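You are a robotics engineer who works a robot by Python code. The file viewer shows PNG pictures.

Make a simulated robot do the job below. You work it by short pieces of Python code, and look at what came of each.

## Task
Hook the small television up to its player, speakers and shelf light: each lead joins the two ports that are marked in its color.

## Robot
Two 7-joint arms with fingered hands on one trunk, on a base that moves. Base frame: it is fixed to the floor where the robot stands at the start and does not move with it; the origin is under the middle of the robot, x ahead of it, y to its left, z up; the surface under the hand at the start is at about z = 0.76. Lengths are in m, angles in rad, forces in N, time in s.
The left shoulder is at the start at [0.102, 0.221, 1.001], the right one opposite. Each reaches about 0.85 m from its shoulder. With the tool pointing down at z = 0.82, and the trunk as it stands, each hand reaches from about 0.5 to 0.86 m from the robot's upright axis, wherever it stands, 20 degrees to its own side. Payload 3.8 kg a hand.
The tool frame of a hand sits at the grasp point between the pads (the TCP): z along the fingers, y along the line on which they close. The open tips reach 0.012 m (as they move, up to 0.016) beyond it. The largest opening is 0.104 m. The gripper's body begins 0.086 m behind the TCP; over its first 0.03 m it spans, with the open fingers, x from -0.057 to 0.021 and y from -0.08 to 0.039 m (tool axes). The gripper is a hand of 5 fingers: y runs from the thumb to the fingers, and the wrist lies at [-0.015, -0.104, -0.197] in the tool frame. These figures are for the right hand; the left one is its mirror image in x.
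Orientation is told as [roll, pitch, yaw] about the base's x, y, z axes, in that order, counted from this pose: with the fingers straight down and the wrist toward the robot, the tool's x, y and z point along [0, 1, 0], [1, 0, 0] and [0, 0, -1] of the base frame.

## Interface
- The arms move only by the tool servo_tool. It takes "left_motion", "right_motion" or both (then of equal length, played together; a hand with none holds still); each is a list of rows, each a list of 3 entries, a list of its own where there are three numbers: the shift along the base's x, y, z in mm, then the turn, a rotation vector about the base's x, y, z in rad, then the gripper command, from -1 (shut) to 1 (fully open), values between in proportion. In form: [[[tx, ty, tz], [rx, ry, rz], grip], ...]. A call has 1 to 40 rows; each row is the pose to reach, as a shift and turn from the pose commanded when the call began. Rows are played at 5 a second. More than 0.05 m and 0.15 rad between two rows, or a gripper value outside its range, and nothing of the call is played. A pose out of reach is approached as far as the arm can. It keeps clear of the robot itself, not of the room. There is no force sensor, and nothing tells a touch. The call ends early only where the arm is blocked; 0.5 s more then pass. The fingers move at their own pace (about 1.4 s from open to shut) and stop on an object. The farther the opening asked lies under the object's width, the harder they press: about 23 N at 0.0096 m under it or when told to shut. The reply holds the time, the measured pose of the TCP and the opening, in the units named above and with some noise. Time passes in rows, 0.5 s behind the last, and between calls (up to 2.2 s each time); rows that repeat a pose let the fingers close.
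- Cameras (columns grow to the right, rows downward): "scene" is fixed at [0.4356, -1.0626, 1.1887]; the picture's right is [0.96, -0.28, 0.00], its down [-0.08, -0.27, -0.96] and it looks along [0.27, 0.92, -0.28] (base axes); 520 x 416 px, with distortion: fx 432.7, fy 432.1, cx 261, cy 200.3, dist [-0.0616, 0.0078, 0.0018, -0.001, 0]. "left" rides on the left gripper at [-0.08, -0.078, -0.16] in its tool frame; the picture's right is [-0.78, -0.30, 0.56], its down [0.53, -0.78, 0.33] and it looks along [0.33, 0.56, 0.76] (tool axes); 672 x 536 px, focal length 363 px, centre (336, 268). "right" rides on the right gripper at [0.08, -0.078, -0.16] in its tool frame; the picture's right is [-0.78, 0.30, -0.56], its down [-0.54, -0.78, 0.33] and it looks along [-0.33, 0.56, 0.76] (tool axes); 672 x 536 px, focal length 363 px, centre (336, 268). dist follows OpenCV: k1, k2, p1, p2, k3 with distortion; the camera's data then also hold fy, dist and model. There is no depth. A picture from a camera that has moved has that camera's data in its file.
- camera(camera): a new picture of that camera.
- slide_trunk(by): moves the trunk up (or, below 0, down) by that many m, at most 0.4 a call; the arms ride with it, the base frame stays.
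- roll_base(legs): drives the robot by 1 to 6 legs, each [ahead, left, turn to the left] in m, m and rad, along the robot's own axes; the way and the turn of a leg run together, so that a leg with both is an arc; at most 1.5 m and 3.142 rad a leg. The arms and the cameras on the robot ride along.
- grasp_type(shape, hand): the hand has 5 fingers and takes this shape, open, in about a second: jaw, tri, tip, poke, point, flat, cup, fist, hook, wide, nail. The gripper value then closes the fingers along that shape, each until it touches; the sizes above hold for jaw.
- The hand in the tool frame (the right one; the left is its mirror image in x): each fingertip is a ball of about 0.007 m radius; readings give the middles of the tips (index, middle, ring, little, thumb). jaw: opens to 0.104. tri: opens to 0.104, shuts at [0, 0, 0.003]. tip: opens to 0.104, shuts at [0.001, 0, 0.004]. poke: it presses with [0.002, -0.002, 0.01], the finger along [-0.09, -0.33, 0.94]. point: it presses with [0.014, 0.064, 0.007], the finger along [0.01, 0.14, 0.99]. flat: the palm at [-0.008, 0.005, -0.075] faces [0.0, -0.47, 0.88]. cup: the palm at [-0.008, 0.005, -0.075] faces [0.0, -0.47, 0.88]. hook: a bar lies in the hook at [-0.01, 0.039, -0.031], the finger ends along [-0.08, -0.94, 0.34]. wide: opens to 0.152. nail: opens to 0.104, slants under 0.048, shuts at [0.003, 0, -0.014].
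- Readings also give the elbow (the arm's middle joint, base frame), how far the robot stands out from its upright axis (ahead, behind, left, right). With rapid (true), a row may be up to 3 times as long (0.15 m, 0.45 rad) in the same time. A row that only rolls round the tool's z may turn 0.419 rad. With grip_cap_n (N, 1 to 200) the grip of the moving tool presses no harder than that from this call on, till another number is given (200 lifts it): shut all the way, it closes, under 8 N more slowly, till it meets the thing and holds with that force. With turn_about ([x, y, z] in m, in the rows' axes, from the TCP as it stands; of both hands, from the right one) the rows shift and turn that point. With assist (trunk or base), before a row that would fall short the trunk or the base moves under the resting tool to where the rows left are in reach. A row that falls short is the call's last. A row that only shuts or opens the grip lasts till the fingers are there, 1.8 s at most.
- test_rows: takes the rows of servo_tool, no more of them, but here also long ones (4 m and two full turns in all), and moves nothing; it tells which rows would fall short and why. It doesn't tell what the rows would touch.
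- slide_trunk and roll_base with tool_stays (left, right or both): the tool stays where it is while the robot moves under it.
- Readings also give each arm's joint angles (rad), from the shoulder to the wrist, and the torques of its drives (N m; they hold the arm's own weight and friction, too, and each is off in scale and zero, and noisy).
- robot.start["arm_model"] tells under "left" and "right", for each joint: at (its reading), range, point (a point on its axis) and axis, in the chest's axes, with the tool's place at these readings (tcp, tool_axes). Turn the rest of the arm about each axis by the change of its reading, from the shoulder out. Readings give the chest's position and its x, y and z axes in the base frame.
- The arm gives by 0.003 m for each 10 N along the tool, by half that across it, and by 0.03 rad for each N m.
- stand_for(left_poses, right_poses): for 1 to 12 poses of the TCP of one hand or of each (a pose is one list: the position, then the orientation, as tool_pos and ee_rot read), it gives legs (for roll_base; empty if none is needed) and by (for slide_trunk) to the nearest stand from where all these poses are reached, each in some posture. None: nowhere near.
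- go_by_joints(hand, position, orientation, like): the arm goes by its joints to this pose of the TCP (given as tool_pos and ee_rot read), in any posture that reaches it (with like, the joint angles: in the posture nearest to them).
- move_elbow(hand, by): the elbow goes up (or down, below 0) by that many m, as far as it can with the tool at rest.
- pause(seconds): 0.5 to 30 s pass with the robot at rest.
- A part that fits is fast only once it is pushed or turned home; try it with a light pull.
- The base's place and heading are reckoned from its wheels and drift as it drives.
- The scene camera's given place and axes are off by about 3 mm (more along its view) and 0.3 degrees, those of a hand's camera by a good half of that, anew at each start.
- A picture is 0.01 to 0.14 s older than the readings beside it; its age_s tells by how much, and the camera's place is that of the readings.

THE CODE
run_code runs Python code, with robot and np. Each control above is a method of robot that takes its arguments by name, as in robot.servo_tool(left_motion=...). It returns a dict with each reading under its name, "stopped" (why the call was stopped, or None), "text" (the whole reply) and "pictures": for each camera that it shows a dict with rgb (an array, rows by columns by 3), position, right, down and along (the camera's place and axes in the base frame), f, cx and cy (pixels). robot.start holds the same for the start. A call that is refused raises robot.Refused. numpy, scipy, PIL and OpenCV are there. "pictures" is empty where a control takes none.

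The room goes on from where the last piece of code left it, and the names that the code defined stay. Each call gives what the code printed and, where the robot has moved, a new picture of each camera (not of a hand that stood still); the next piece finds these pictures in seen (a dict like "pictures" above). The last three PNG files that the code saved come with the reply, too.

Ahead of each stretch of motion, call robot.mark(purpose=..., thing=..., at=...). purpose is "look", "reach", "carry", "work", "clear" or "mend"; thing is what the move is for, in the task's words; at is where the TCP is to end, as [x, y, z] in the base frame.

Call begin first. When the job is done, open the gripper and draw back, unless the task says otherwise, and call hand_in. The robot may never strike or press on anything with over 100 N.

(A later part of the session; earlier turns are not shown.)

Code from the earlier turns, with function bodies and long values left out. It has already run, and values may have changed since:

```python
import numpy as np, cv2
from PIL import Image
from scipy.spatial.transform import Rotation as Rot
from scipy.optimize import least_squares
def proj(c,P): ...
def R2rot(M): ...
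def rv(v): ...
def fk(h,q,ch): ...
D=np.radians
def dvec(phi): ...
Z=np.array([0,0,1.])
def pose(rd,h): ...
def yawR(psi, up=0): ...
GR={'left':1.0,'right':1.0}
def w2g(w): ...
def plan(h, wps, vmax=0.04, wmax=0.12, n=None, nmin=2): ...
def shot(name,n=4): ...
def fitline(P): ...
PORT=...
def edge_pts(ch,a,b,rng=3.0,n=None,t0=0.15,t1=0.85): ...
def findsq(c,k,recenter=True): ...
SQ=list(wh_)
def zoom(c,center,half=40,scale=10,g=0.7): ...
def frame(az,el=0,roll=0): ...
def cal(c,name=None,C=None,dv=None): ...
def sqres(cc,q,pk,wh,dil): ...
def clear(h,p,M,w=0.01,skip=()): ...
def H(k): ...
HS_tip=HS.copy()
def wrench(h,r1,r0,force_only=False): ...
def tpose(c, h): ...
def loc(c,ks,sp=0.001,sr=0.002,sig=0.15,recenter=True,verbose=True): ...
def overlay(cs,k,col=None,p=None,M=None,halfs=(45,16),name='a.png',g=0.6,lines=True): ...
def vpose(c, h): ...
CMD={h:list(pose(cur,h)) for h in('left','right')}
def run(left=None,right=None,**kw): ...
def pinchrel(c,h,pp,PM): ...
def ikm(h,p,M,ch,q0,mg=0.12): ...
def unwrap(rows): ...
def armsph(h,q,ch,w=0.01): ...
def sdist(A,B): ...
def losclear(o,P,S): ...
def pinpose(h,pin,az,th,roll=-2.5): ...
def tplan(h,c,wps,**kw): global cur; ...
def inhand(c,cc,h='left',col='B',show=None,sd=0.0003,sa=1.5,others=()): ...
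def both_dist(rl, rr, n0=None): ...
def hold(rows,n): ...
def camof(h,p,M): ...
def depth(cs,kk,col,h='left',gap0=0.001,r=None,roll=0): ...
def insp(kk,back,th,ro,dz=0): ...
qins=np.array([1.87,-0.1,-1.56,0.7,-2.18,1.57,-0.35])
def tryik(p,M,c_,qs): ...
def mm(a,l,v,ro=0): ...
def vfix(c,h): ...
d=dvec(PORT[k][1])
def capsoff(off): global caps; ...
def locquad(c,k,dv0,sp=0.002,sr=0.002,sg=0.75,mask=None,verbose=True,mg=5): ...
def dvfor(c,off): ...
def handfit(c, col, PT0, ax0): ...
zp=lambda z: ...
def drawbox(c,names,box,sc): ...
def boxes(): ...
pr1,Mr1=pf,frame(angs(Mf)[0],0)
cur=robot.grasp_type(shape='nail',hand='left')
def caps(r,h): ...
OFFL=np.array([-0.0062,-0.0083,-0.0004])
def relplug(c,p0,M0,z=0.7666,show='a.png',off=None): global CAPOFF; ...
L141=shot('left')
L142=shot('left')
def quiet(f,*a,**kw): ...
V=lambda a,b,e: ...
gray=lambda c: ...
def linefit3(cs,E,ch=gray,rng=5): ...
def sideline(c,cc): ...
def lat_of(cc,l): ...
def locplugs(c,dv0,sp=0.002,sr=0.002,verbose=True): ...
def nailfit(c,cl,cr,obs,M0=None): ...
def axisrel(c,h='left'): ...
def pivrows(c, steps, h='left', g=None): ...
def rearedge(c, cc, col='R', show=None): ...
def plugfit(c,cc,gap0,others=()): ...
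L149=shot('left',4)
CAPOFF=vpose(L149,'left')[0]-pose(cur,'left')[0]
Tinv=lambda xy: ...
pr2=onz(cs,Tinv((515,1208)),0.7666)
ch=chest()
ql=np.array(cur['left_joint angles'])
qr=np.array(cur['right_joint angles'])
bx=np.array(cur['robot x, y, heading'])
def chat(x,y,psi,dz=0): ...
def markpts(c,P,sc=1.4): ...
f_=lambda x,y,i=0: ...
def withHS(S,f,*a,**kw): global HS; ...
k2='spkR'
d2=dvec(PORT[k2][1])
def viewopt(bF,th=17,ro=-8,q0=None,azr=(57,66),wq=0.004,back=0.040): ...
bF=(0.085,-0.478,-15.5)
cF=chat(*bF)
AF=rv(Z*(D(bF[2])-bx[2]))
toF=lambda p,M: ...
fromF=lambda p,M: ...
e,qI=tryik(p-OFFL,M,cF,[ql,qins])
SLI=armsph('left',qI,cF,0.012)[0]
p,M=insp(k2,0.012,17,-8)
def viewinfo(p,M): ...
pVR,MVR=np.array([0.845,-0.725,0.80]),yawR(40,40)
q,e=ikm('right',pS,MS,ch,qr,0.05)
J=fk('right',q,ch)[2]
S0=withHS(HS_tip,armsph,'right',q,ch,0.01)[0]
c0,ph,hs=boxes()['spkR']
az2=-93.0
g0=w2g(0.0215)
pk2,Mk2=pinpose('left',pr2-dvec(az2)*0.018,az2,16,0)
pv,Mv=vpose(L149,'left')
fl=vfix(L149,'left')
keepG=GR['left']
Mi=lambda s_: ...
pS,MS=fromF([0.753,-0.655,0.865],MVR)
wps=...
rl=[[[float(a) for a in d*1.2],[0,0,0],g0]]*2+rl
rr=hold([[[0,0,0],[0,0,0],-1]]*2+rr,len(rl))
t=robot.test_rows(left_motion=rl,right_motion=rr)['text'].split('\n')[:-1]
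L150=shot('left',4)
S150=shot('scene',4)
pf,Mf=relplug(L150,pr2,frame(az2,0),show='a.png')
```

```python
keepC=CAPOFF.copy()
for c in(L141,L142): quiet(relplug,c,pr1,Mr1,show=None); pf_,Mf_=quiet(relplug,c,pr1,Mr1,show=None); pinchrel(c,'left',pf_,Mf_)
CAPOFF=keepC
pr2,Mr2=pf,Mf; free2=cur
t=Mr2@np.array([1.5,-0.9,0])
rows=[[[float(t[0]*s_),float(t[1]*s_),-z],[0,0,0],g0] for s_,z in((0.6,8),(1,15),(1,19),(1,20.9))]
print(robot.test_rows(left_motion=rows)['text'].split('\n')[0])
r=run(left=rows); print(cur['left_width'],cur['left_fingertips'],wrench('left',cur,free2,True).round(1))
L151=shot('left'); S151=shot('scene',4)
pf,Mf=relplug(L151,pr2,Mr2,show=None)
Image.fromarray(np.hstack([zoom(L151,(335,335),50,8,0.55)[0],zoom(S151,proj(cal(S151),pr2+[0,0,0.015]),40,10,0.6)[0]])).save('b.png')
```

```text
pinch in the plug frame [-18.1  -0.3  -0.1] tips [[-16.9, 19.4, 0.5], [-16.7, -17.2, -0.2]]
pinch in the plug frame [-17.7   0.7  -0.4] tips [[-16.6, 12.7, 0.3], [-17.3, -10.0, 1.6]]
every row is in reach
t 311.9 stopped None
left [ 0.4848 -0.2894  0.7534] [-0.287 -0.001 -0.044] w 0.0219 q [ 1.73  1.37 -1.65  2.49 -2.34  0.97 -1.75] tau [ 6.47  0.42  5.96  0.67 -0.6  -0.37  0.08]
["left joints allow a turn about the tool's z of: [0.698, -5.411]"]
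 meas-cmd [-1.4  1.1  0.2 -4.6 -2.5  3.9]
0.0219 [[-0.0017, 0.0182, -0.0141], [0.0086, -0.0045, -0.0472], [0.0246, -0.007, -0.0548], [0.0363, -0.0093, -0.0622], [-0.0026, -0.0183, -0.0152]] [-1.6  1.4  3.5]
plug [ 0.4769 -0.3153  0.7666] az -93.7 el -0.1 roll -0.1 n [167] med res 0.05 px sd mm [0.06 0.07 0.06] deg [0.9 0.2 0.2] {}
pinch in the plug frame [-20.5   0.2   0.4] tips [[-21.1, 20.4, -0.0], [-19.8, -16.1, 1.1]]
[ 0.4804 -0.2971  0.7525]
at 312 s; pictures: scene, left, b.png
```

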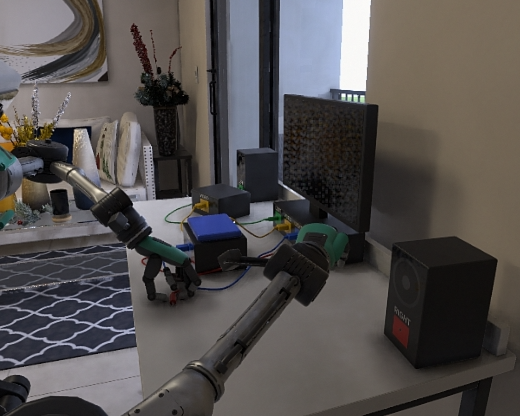

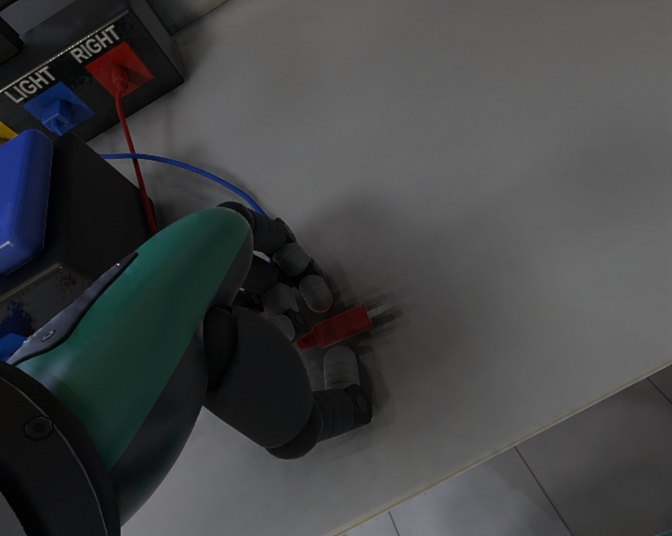

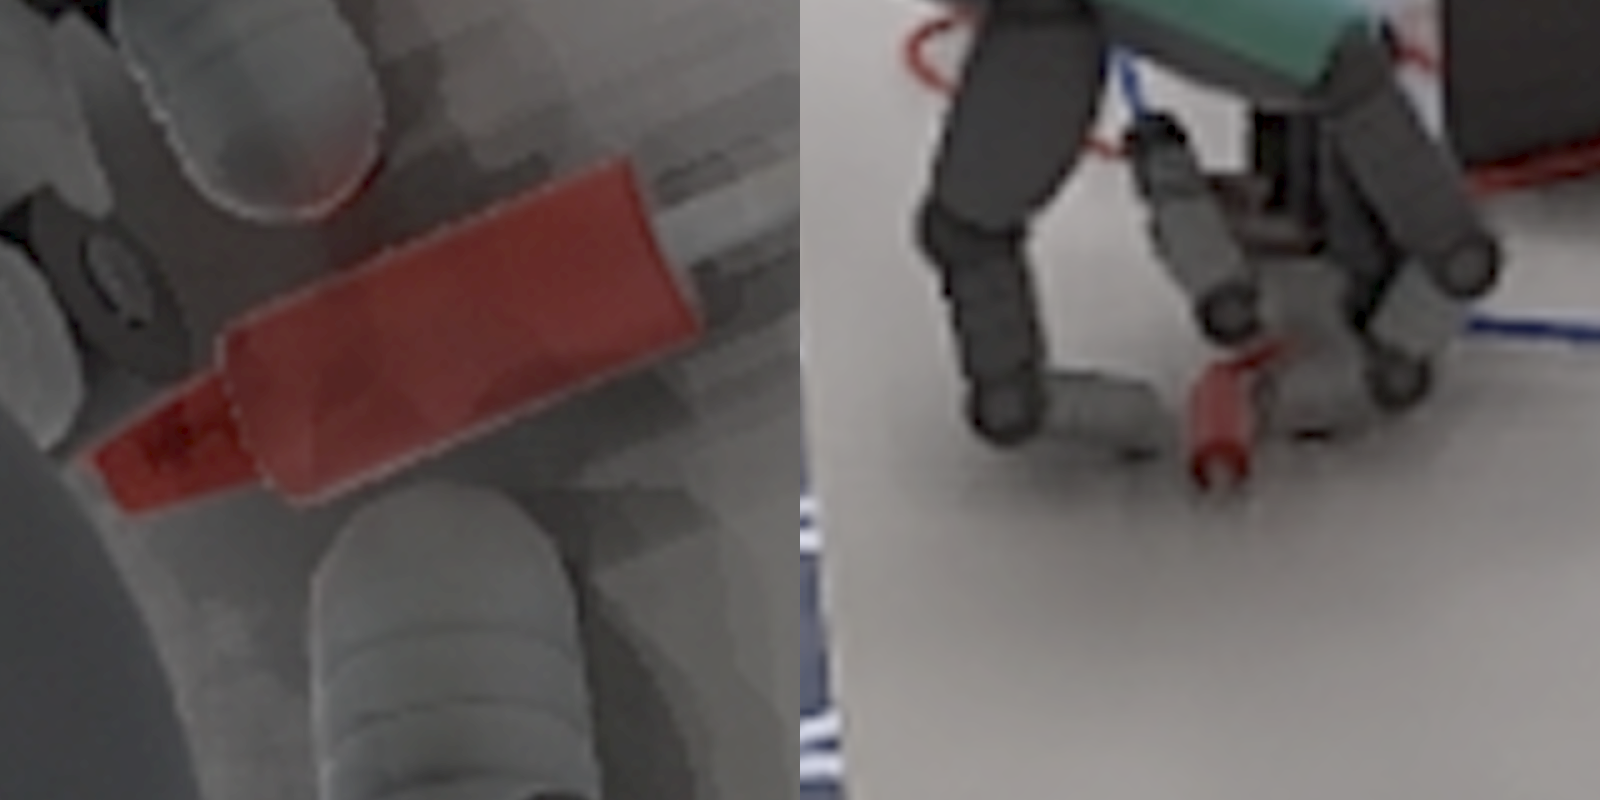

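```python
t=[float(a) for a in Mr2@np.array([1.3,0,-0.6])]
r=run(left=[[t,[0,0,0],g0],[t,[0,0,0],-1]]+[[t,[0,0,0],-1]]*5,grip_cap_n=5); print(cur['left_width'],cur['left_fingertips'],wrench('left',cur,free2,True).round(1))
L152=shot('left'); S152=shot('scene',4)
pf,Mf=relplug(L152,pf,Mr2,show=None)
Image.fromarray(np.hstack([zoom(L152,(335,335),50,8,0.55)[0],zoom(S152,proj(cal(S152),pr2+[0,0,0.015]),40,10,0.6)[0]])).save('b.png')
```

```text
t 313.9 stopped None
left [ 0.4857 -0.2933  0.7529] [-0.284 -0.003 -0.046] w 0.0074 q [ 1.73  1.37 -1.65  2.49 -2.34  0.97 -1.74] tau [ 5.93  0.52  5.29  1.12 -0.37 -0.18  0.09]
["left joints allow a turn about the tool's z of: [0.698, -5.411]"]
 meas-cmd [-0.4 -1.5  0.3 -1.7 -4.7  1.9]
0.0074 [[-0.0036, 0.0106, -0.0138], [0.0079, -0.0036, -0.0547], [0.0253, -0.0055, -0.0626], [0.0362, -0.0062, -0.0681], [-0.0032, -0.013, -0.0144]] [-0.1  0.9  4. ]
plug [ 0.4752 -0.3163  0.7666] az -95.1 el -0.0 roll -0.1 n [138] med res 0.02 px sd mm [0.06 0.11 0.06] deg [0.9 0.2 0.3] {}
pinch in the plug frame [-18.7   0.9  -0.1] tips [[-17.5, 13.5, -0.3], [-17.0, -10.1, 0.1]]
[ 0.4797 -0.2999  0.752 ]
at 314 s; pictures: scene, left, b.png
```

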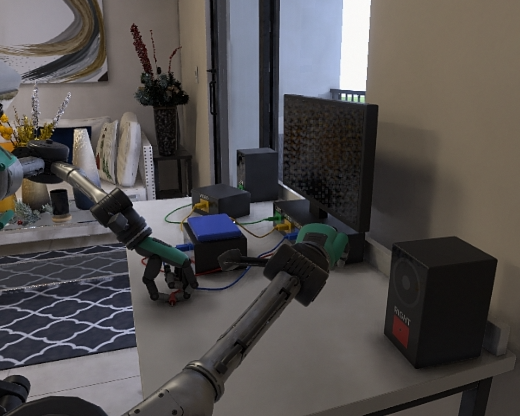

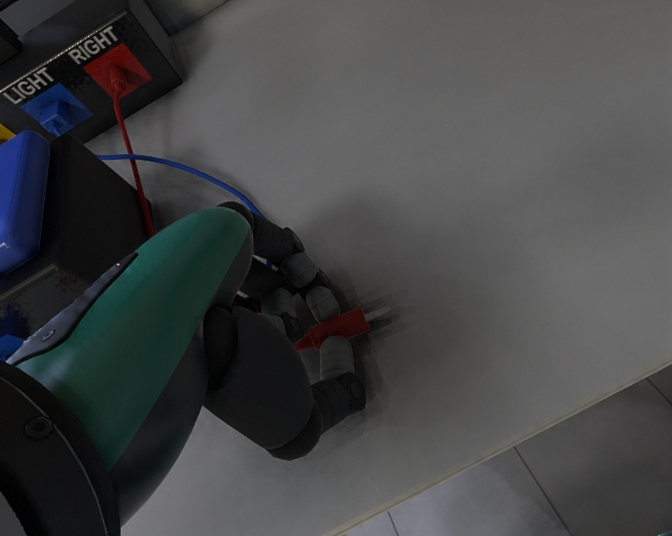

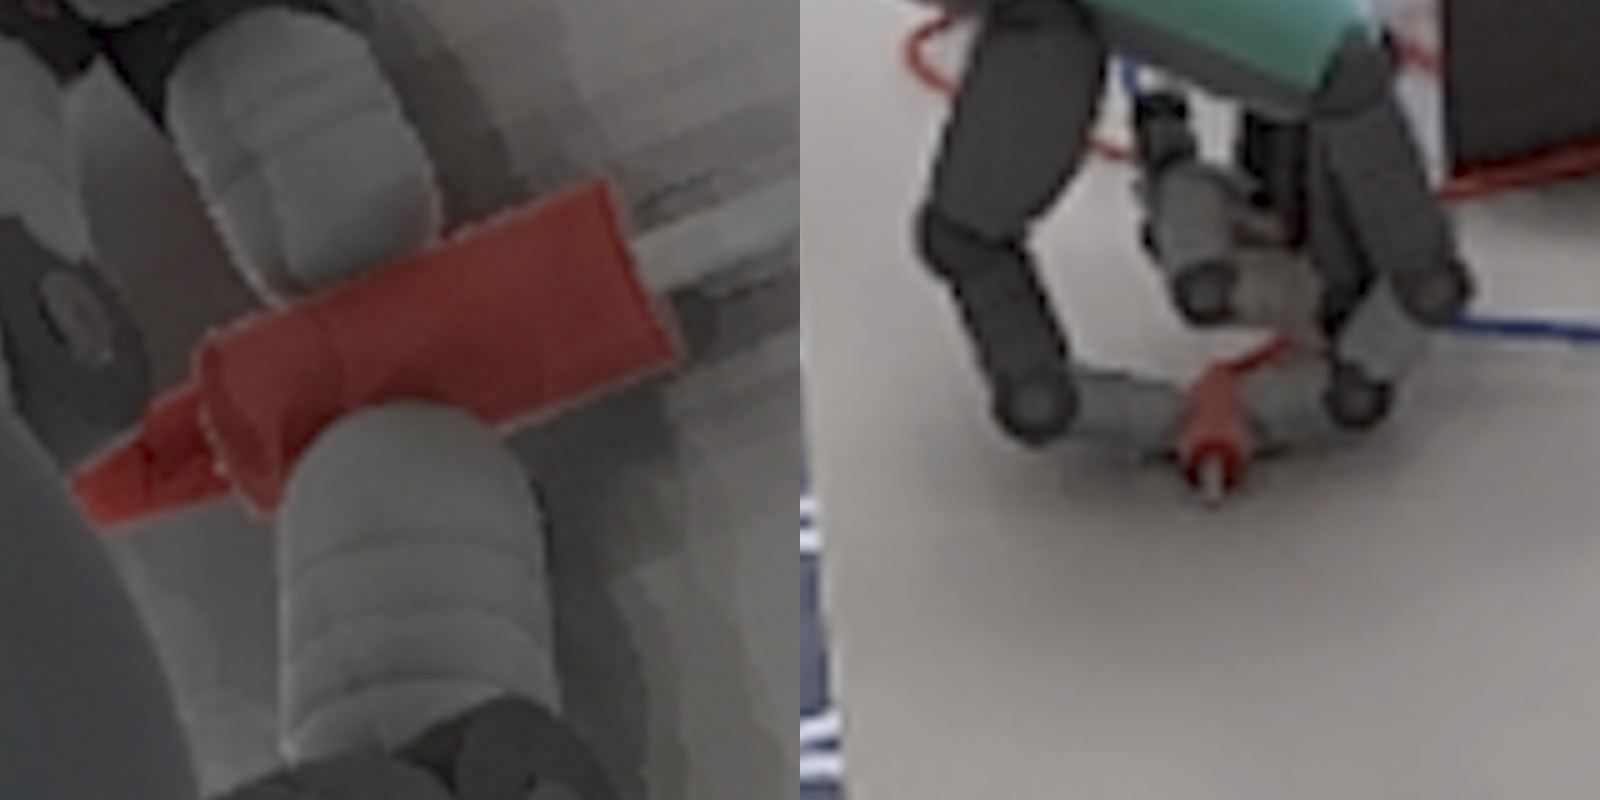

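```python
pv,Mv=vpose(L152,'left'); PT=Mv.T@(pf-pv); MT=Mv.T@Mf; print(PT*1000,MT[:,0])
rows=[[[0,0,4],[0,0,0],-1],[[0.5,-0.5,11],[0,0,0],-1],[[3,-5,19],[0,0,0.02],-1],[[9,-16,26],[0,0,0.08],-1],[[17,-30,31],[0,0,0.17],-1],[[24,-41,33],[0,0,0.25],-1],[[27,-45,34],[0,0,0.28],-1]]
t=robot.test_rows(left_motion=rows)['text'].split('\n')[0]; print(t); assert 'every row' in t
robot.mark(purpose='carry',thing="red lead's plug to the right speaker",at=[0.775,-0.56,0.786])
r=run(left=rows); print(cur['left_width'],cur['left_fingertips'],cur['stands out'],cur['right_elbow'])
L153=shot('left'); S153=shot('scene',4)
L153['dv']=dvfor(L153,OFFL); cl=cal(L153); CAPOFF=vpose(L153,'left')[0]-pose(cur,'left')[0]
p1,M1=inhand(L153,cl,'left','R',sd=0.0003,sa=4,show='a.png'); pinchrel(L153,'left',p1,M1)
Image.fromarray(np.hstack([zoom(L153,(335,335),50,8,0.55)[0],zoom(S153,proj(cal(S153),p1+[0,0,0.0]),50,8,0.6)[0]])).save('b.png')
```

```text
[-19.9363  -3.7224  -9.3726] [-0.9591 -0.045   0.2795]
every row is in reach
t 315.8 stopped None
left [ 0.5138 -0.3392  0.7866] [-0.287  0.004  0.228] w 0.0081 q [ 1.82  1.05 -1.6   2.43 -2.35  1.34 -1.34] tau [ 9.98  0.21  7.11  0.97 -0.81 -0.19 -0.03]
["left joints allow a turn about the tool's z of: [1.047, -4.887]"]
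 meas-cmd [ 0.7 -2.4 -0.  -4.8  1.2 -4.1]
0.0081 [[-0.0028, 0.0095, -0.0133], [0.0077, -0.0032, -0.054], [0.0253, -0.0055, -0.0626], [0.0359, -0.0055, -0.0674], [-0.0032, -0.013, -0.0144]] [0.737, 0.332, 0.515, 0.459] [0.3675, -0.8183, 0.9264]
plug [ 0.5081 -0.3608  0.7994] az -77.5 el 0.0 roll -0.3 n [131] med res 0.06 px sd mm [0.07 0.12 0.09] deg [0.7 1.2 0.6] {}
in hand shift [-0.07  0.38  0.16] [0.  0.1 2.1]
pinch in the plug frame [-18.6   1.2  -0.3] tips [[-17.6, 12.7, -1.2], [-17.3, -9.8, -0.1]]
at 316 s; pictures: scene, left, a.png, b.png
```

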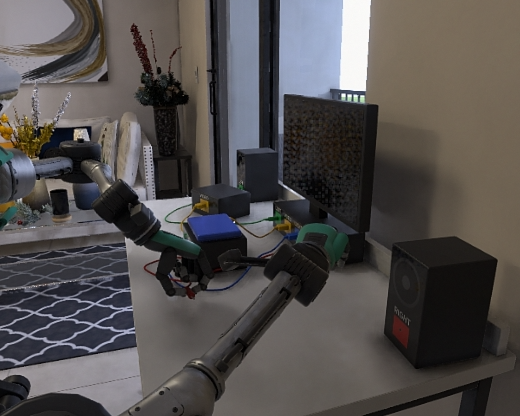

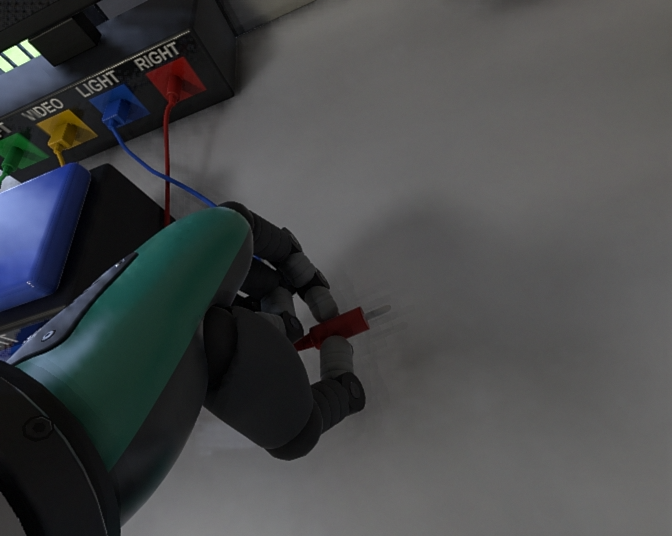

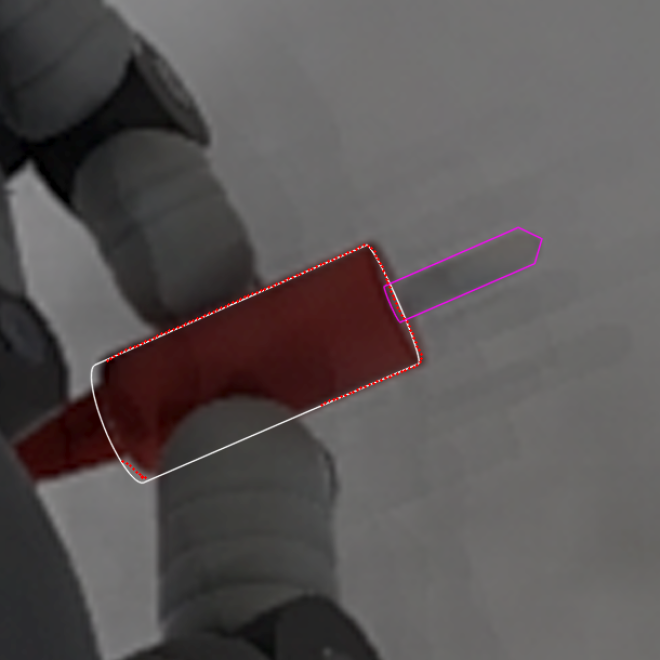

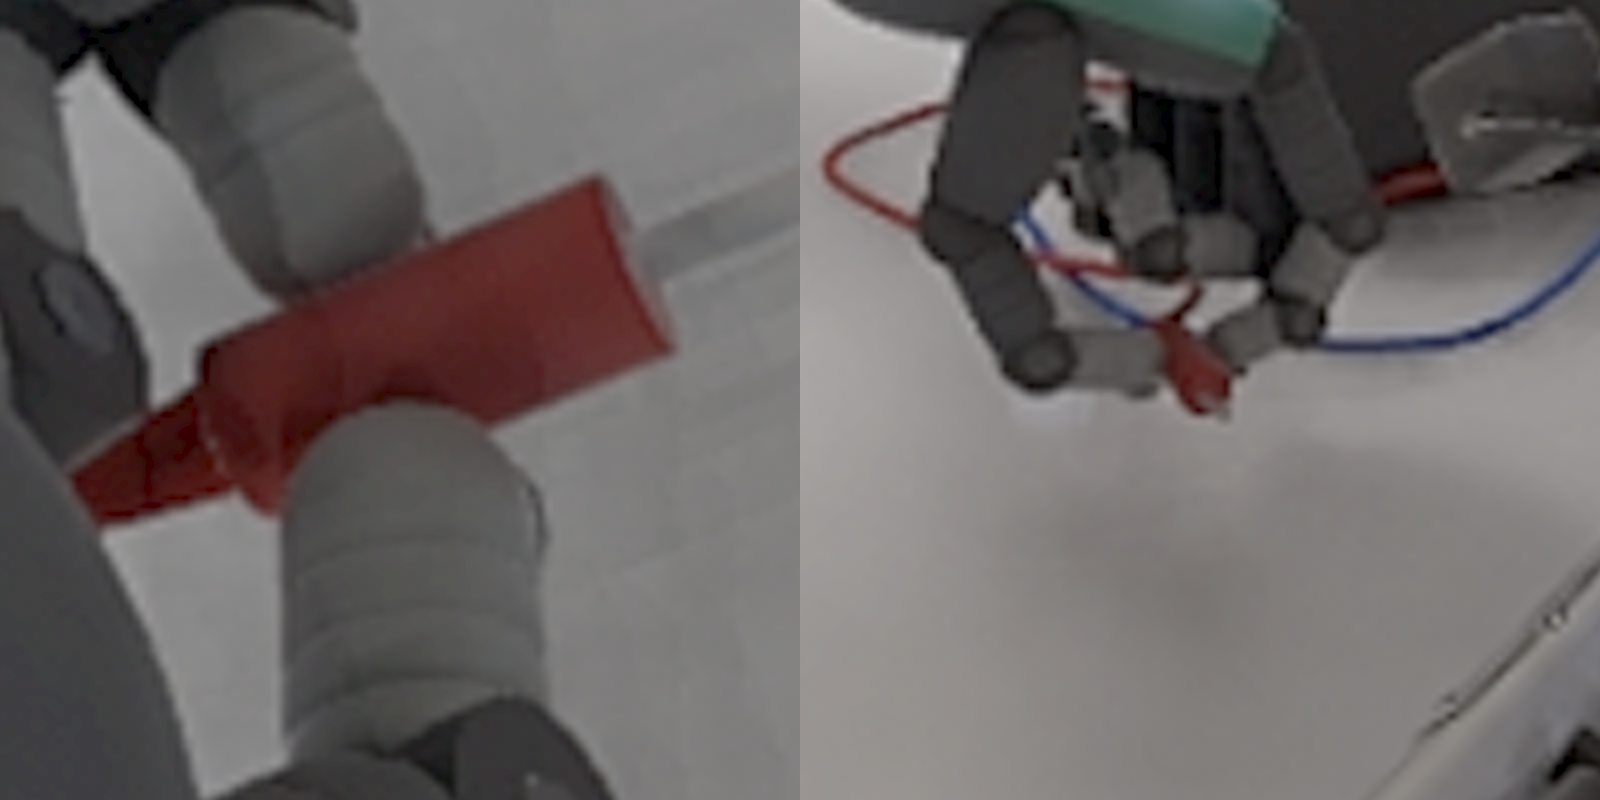

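```python
pv,Mv=vpose(L153,'left'); PT=Mv.T@(p1-pv); MT=Mv.T@M1
b0=np.array(cur['robot x, y, heading']); dth=D(bF[2])-b0[2]
V_=(rv(Z*(-dth/2-b0[2]))@np.r_[np.array(bF[:2])-b0[:2],0])[:2]/np.sinc(dth/2/np.pi); print(V_,dth)
r=robot.roll_base(legs=[[float(V_[0]),float(V_[1]),float(dth)]]); cur=r
for h_ in('left','right'): CMD[h_]=list(pose(cur,h_))
print(r['text'])
L154=shot('left',4); R154=shot('right',4); S154=shot('scene',4)
Image.fromarray(zoom(S154,(260,300),130,6,0.7)[0]).save('a.png')
```

```text
[ 0.0577 -0.0357] -0.26752603405912107
clock: 317.7
left_tool_pos: [0.5731, -0.5105, 0.7853]
left_ee_rot: [-0.286, 0.003, -0.041]
left_width: 0.0081
left_shape: nail
left_fingertips: [[-0.0028, 0.0095, -0.0133], [0.0077, -0.0032, -0.054], [0.0253, -0.0055, -0.0626], [0.0359, -0.0055, -0.0674], [-0.0032, -0.013, -0.0144]]
left_joint angles: [1.82, 1.049, -1.604, 2.428, -2.349, 1.34, -1.34]
left_joint torques: [9.66, 0.88, 6.5, 0.26, -0.84, -0.17, 0.07]
left_elbow: [0.4704, -0.1092, 0.9858]
right_tool_pos: [0.7532, -0.654, 0.8654]
right_ee_rot: [-0.002, -0.699, 0.699]
right_width: 0.0
right_shape: jaw
right_fingertips: [[0.0078, 0.0038, 0.004], [-0.0115, 0.0047, 0.0033], [-0.0278, 0.0038, 0.0007], [-0.0427, 0.0063, -0.0125], [-0.0016, 0.0036, 0.0003]]
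right_joint angles: [1.541, 0.677, -1.222, 1.529, 1.782, -0.374, -0.508]
right_joint torques: [16.01, 1.26, 9.53, 2.6, 0.24, 1.04, -0.04]
right_elbow: [0.3073, -0.9338, 0.9242]
trunk travel left (down, up): [-0.1, 0.356]
robot x, y, heading: [0.0848, -0.4815, -0.27]
stands out: [0.737, 0.386, 0.516, 0.459]
chest position: [0.1471, -0.4956, 1.0146]
chest axes: [[0.9118, -0.252, -0.3241], [0.2663, 0.9639, -0.0003], [0.3125, -0.0861, 0.946]]
at 318 s; pictures: scene, right, left, a.png
```

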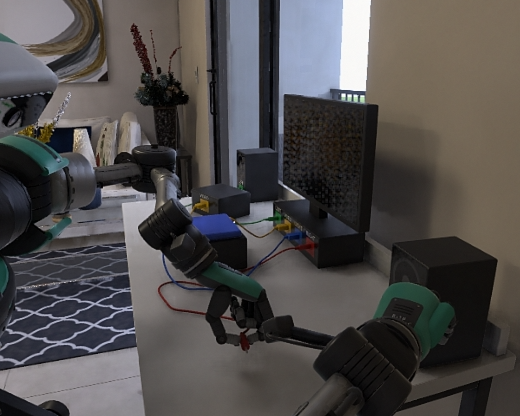

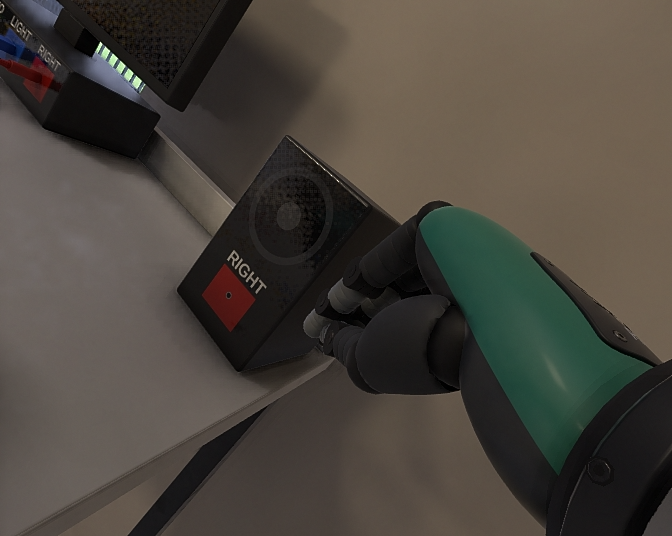

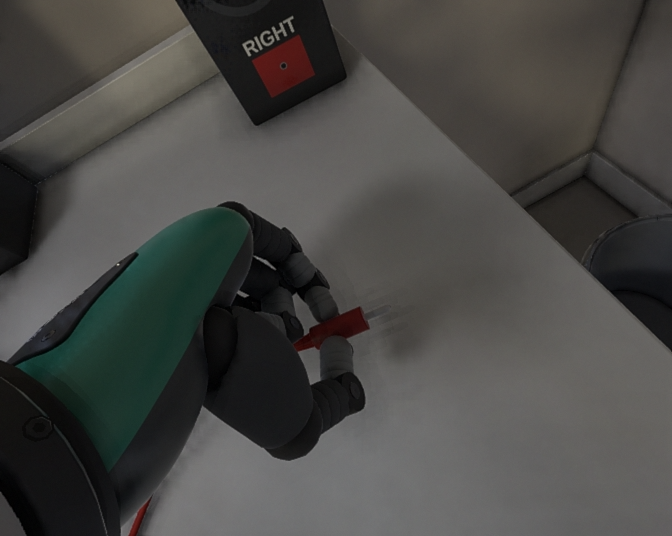

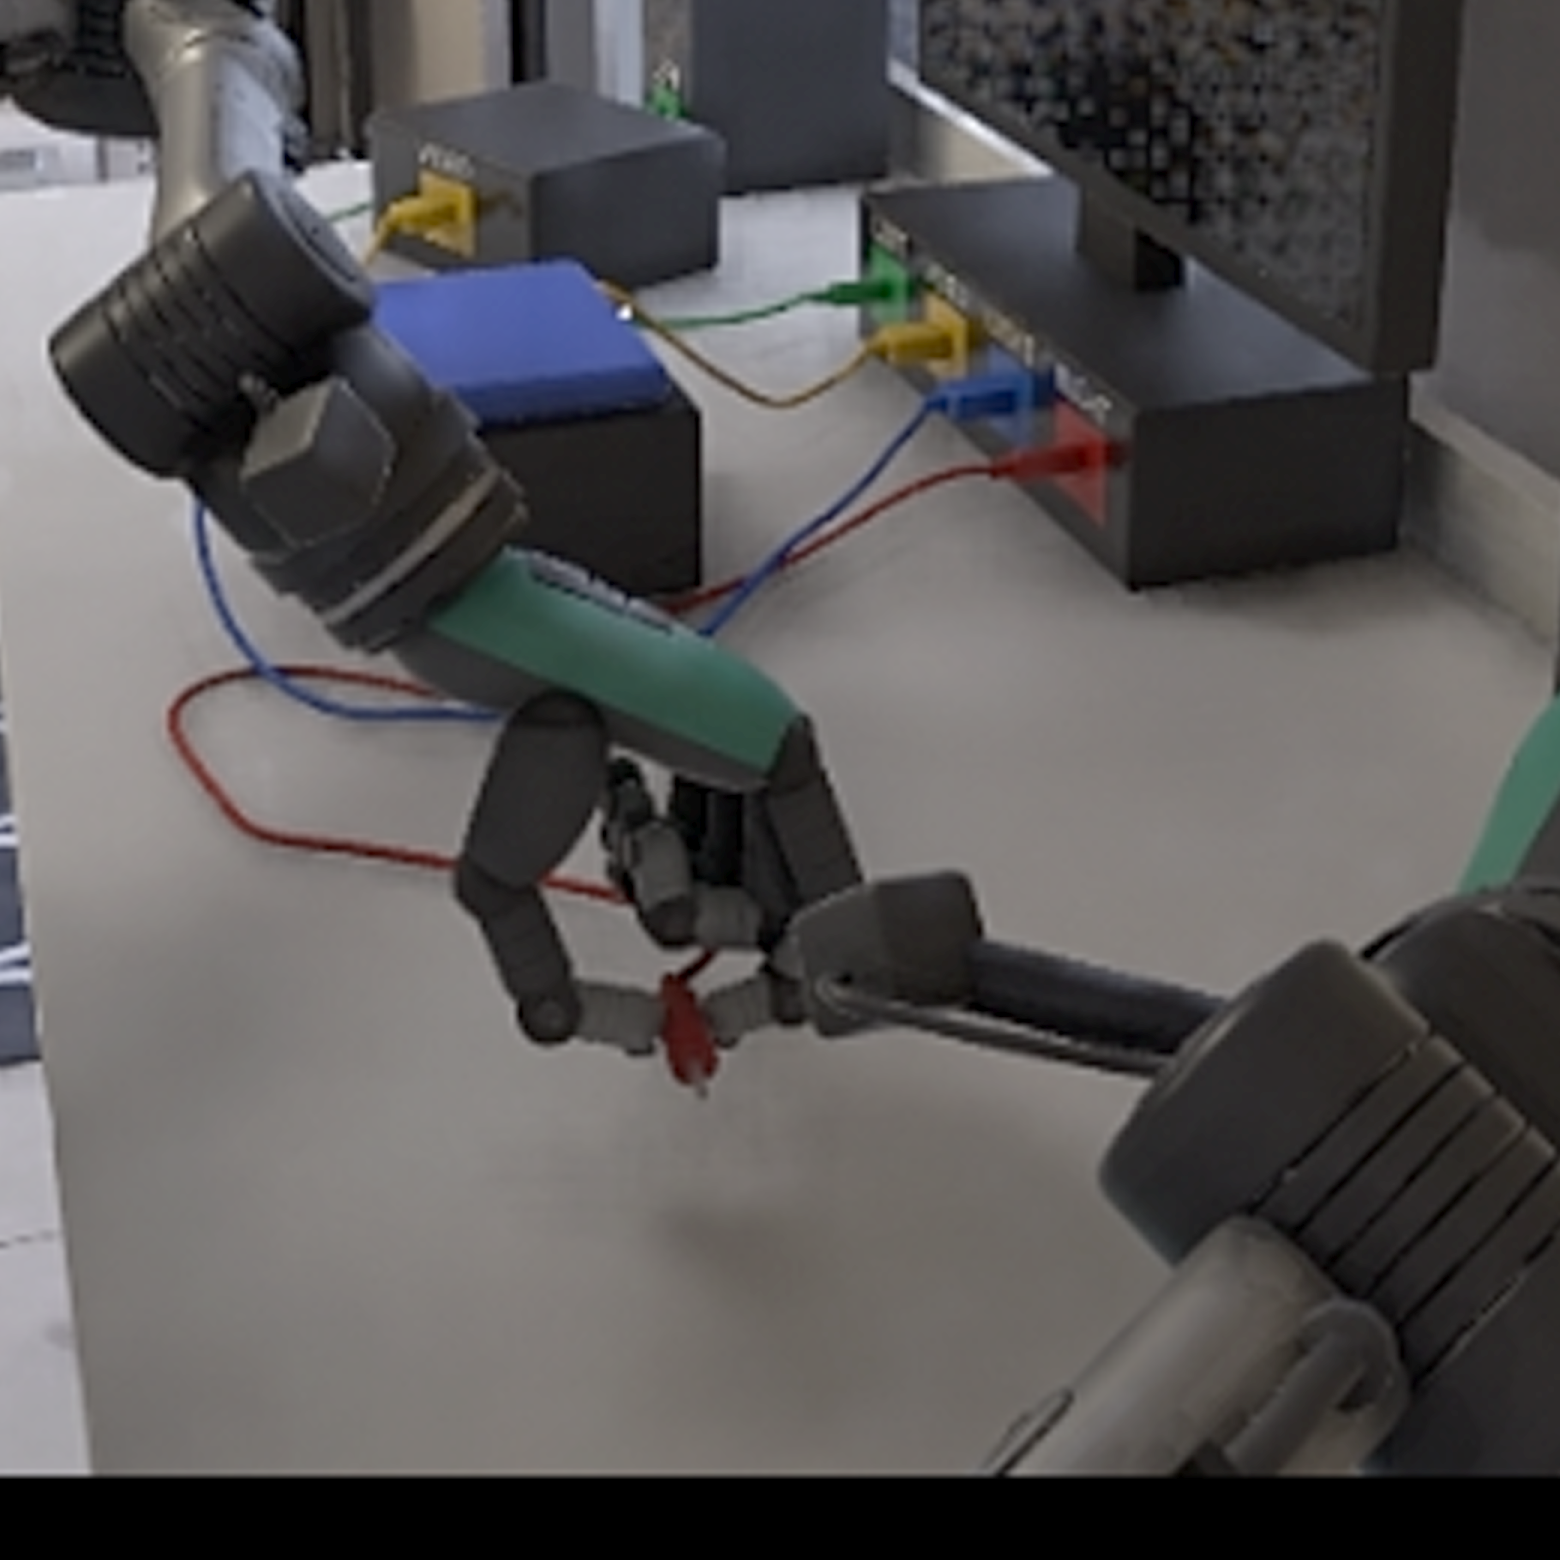

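```python
print(SQ)
k='spkR'; d=dvec(PORT[k][1]); u=dvec(PORT[k][1]+90)
for c in(L154,R154): c['dv']=dvfor(c,OFFL)
a=drawbox(L154,['spkR'],[160,0,400,150],6); b=drawbox(R154,['spkR'],[160,120,420,390],4)
Image.fromarray(a).save('a.png'); Image.fromarray(b).save('b.png')
overlay([cal(L154),cal(R154)],k,halfs=(50,50),name='c.png')
```

```text
[np.float64(0.04386488671609101), np.float64(0.03629839036327119)]
at 318 s; pictures: a.png, b.png, c.png
```

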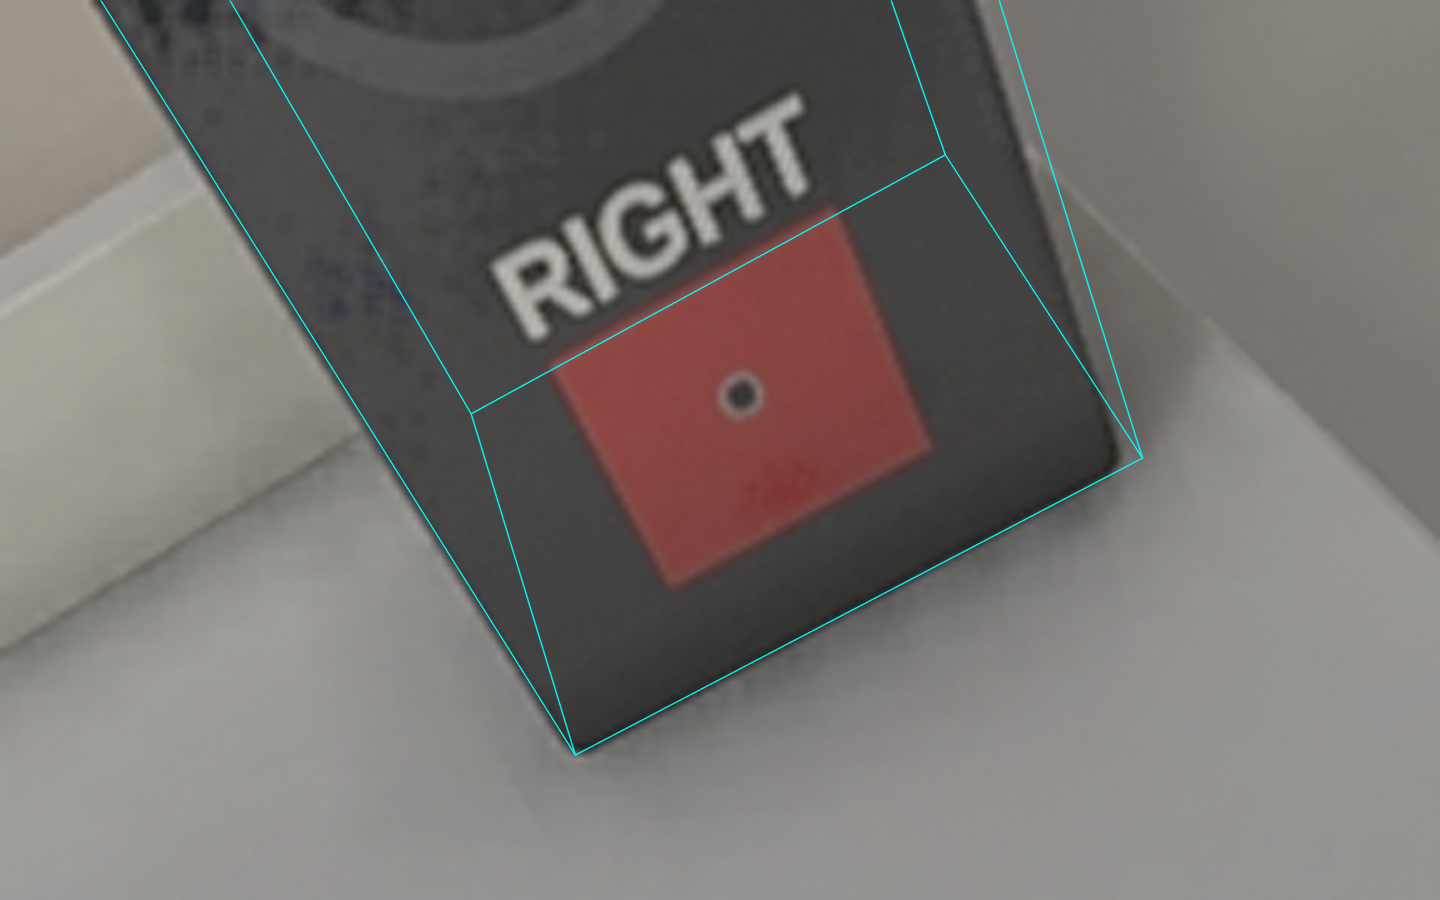

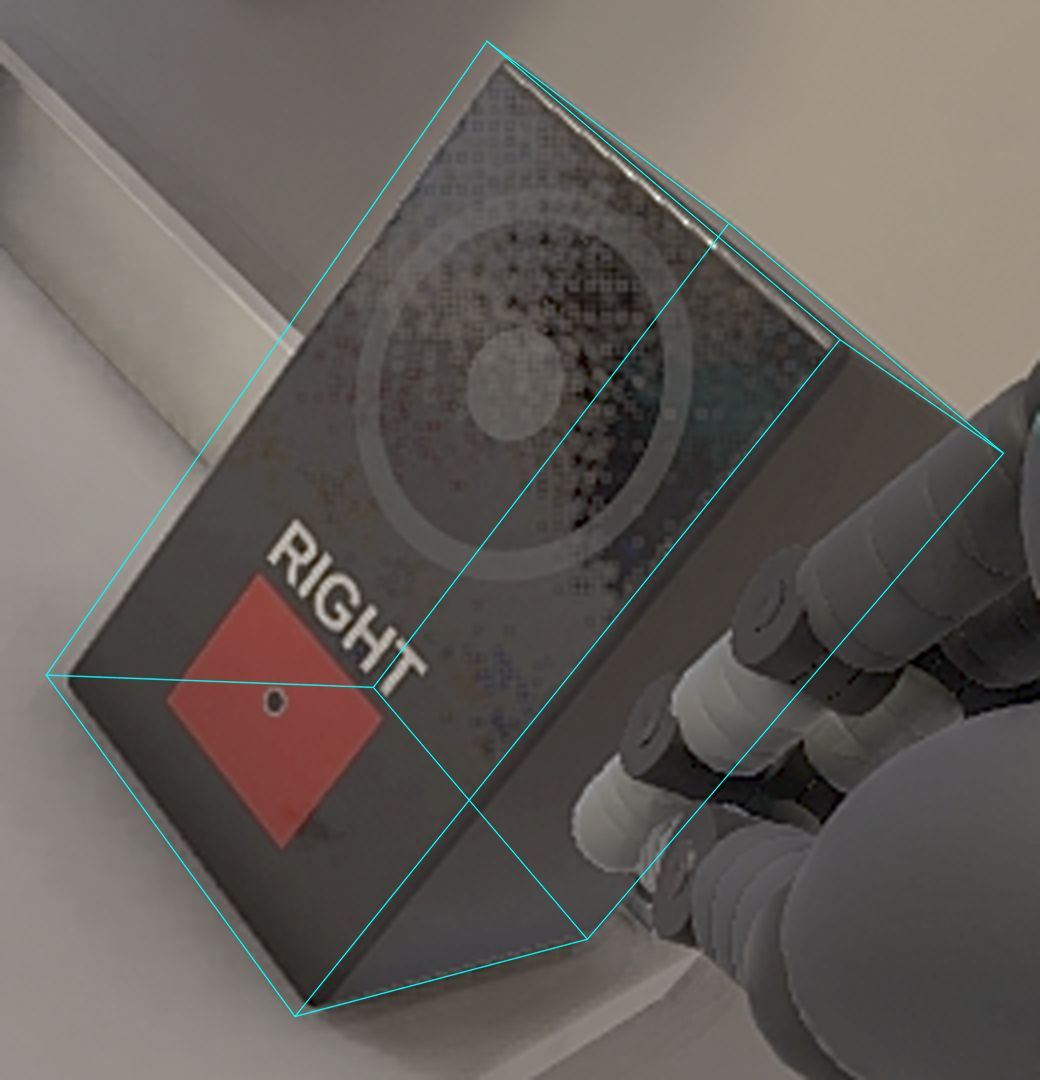

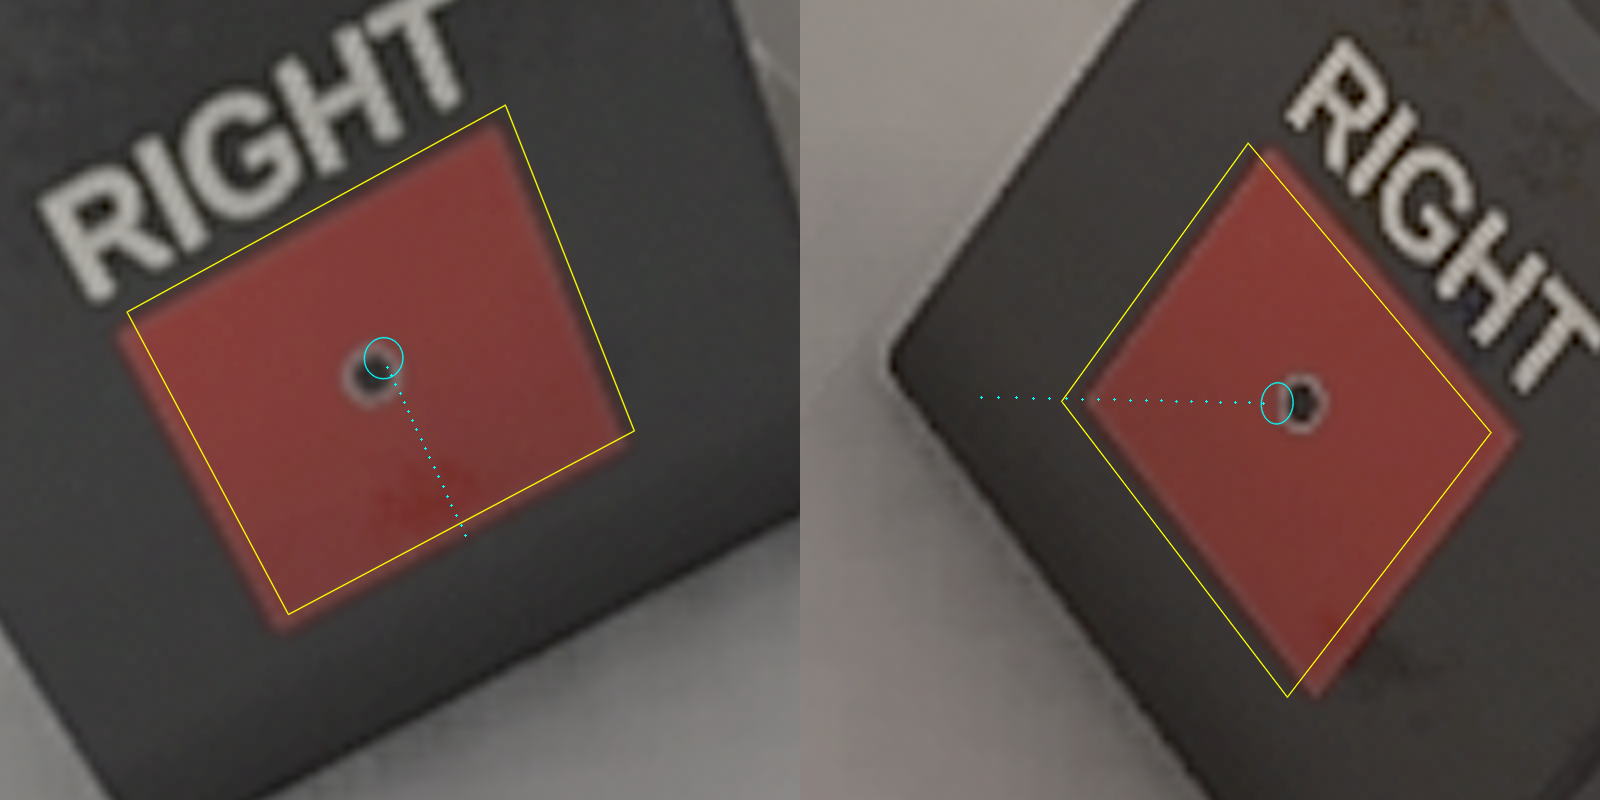

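```python
sph=np.array([[np.cos(a)*np.cos(b),np.sin(a)*np.cos(b),np.sin(b)] for a in np.arange(0,2*np.pi,np.pi/12) for b in np.linspace(-np.pi/2,np.pi/2,13)])
SPK=dict(az=PORT[k][1],w=0.0485,top=0.929,dep=0.113,r=0.003,x0=0.0003,y0=0.0)
def spkedges(S):
    Rz=rv(Z*D(S['az'])); r_=S['r']; P=lambda a,b,e:np.r_[H(k)[:2],0]+Rz@np.array([S['x0']+(r_ if a<0 else S['dep']-r_),S['y0']+b*(S['w']-r_),0.761+r_ if e<0 else S['top']-r_])
    return {'FL':(P(-1,1,-1),P(-1,1,1)),'FR':(P(-1,-1,-1),P(-1,-1,1)),'TF':(P(-1,1,1),P(-1,-1,1)),'TL':(P(-1,1,1),P(1,1,1)),'TB':(P(1,1,1),P(1,-1,1)),'TR':(P(-1,-1,1),P(1,-1,1)),'BF':(P(-1,1,-1),P(-1,-1,-1)),'BR':(P(-1,-1,-1),P(1,-1,-1)),'RB':(P(1,-1,-1),P(1,-1,1))},P(-1,1,-1)/2+P(1,-1,1)/2
def sil(cc,S,e,t0=0,t1=1):
    E,cen=spkedges(S); a,b=E[e]; n=np.cross(b-a,a-cc['position']); n/=np.linalg.norm(n); n*=np.sign(n@(a-cen))
    v=a-cc['position']; t=(b-a)/np.linalg.norm(b-a); v=v-t*(v@t); s_=S['r']/np.linalg.norm(v); n=n*np.sqrt(1-s_**2)-v/np.linalg.norm(v)*s_
    return proj(cc,np.array([a+(b-a)*t0,a+(b-a)*t1])+n*S['r'])
def silmeas(c,S,e,t0,t1,rng=5):
    q=sil(cal(c),S,e,t0,t1); P_=edge_pts(gray(c),q[0],q[1],rng=rng,t0=0,t1=1)[0]; l,md=fitline(P_); return l,md
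def silres(cc,S,e,t0,t1,l): return sil(cc,S,e,t0,t1)@l[:2]+l[2]
cl=loc(L154,[k],sp=0.003,sr=0.003); cr=loc(R154,[k],sp=0.003,sr=0.003)
VIEWS=[(L154,[('FL',0.12,0.5),('FR',0.08,0.35)]),(R154,[('FL',0.1,0.9),('TL',0.15,0.85),('TB',0.1,0.8),('BF',0.1,0.9),('BR',0.1,0.7)])]
def spkfit(VIEWS,free=('az','w','top','dep','r','y0'),sq=(0,1),dv0s=None):
    global SPK
    qs={i:findsq(VIEWS[i][0],k,False)[0] for i in sq}; sc={'az':3,'w':0.003,'top':0.003,'dep':0.005,'r':0.001,'y0':0.0005,'x0':0.0003}
    for it in range(2):
        ls=[[silmeas(c,SPK,*e,rng=5-2*it)[0] for e in es] for c,es in VIEWS]; S0=dict(SPK)
        def f(x):
            S=dict(S0); S.update({n_:S0[n_]+x[i]*sc[n_] for i,n_ in enumerate(free)}); res=[x[:len(free)]]
            for i,(c,es) in enumerate(VIEWS):
                dv=x[len(free)+6*i:][:6]*1e-3; cc=cal(c,dv=dv); e0=dv-dvfor(c,OFFL); res+=[e0[:3]/0.003,e0[3:]/0.003]
                if i in qs: res.append(sqres(cc,qs[i],(PORT[k][0],S['az']),SQ,0.12)/0.15)
                for e,l in zip(es,ls[i]): res.append(silres(cc,S,*e,l)/(0.6 if e[0][0]=='B' else 0.2))
            return np.concatenate(res)
        s=least_squares(f,np.r_[np.zeros(len(free)),np.concatenate([c['dv']*1e3 for c,es in VIEWS])],loss='soft_l1',f_scale=2)
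        SPK=dict(S0); SPK.update({n_:S0[n_]+s.x[i]*sc[n_] for i,n_ in enumerate(free)}); PORT[k][1]=SPK['az']
        for i,(c,es) in enumerate(VIEWS): c['dv']=s.x[len(free)+6*i:][:6]*1e-3
    sd=np.sqrt(np.diag(np.linalg.inv(s.jac.T@s.jac)))
    print({a:round(float(b),4) for a,b in SPK.items()},'sd',[round(float(sd[i]*sc[n_]),4) for i,n_ in enumerate(free)],'rms %.2f'%np.std(s.fun))
    for (c,es),l_ in zip(VIEWS,ls): print(c['name'],(c['dv']*1e3).round(1),'vis-odo',((vpose(c,c['name'])[0]-tpose(c,c['name'])[0])*1000).round(1),[(e[0],silres(cal(c),SPK,*e,l).round(1).tolist()) for e,l in zip(es,l_)])
spkfit(VIEWS); d=dvec(PORT[k][1]); u=dvec(PORT[k][1]+90)
overlay([cal(L154),cal(R154)],k,halfs=(16,16),name='c.png')
```

```text
left dv [ 8.1 -2.2 -2.5  2.1 -4.8 -1.1] res [-0.33  1.   -0.42  0.22 -0.17  0.01 -0.27  0.17] e [np.float64(0.02)]
right dv [ 0.4  3.3 -8.2  6.9  0.  -1.5] res [-0.23  0.14 -0.26  0.16 -0.14  0.06 -0.16  0.08] e [np.float64(0.02)]
{'az': -1.7322, 'w': 0.0494, 'top': 0.9298, 'dep': 0.105, 'r': 0.0029, 'x0': 0.0003, 'y0': -0.0} sd [0.3299, 0.0002, 0.0006, 0.0065, 0.0005, 0.0001] rms 1.47
left [10.1 -0.9 -4.8  1.6 -1.4 -0.7] vis-odo [-5.7 -9.9  1. ] [('FL', [0.0, -0.1]), ('FR', [-0.1, -0.0])]
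right [  0.2   5.9 -10.2  -3.5  -2.    1.6] vis-odo [-8.7 -7.2 -1.3] [('FL', [-0.1, 0.0]), ('TL', [1.3, -1.1]), ('TB', [-0.1, -0.0]), ('BF', [0.1, -0.3]), ('BR', [-0.9, -0.8])]
at 318 s; pictures: c.png
```

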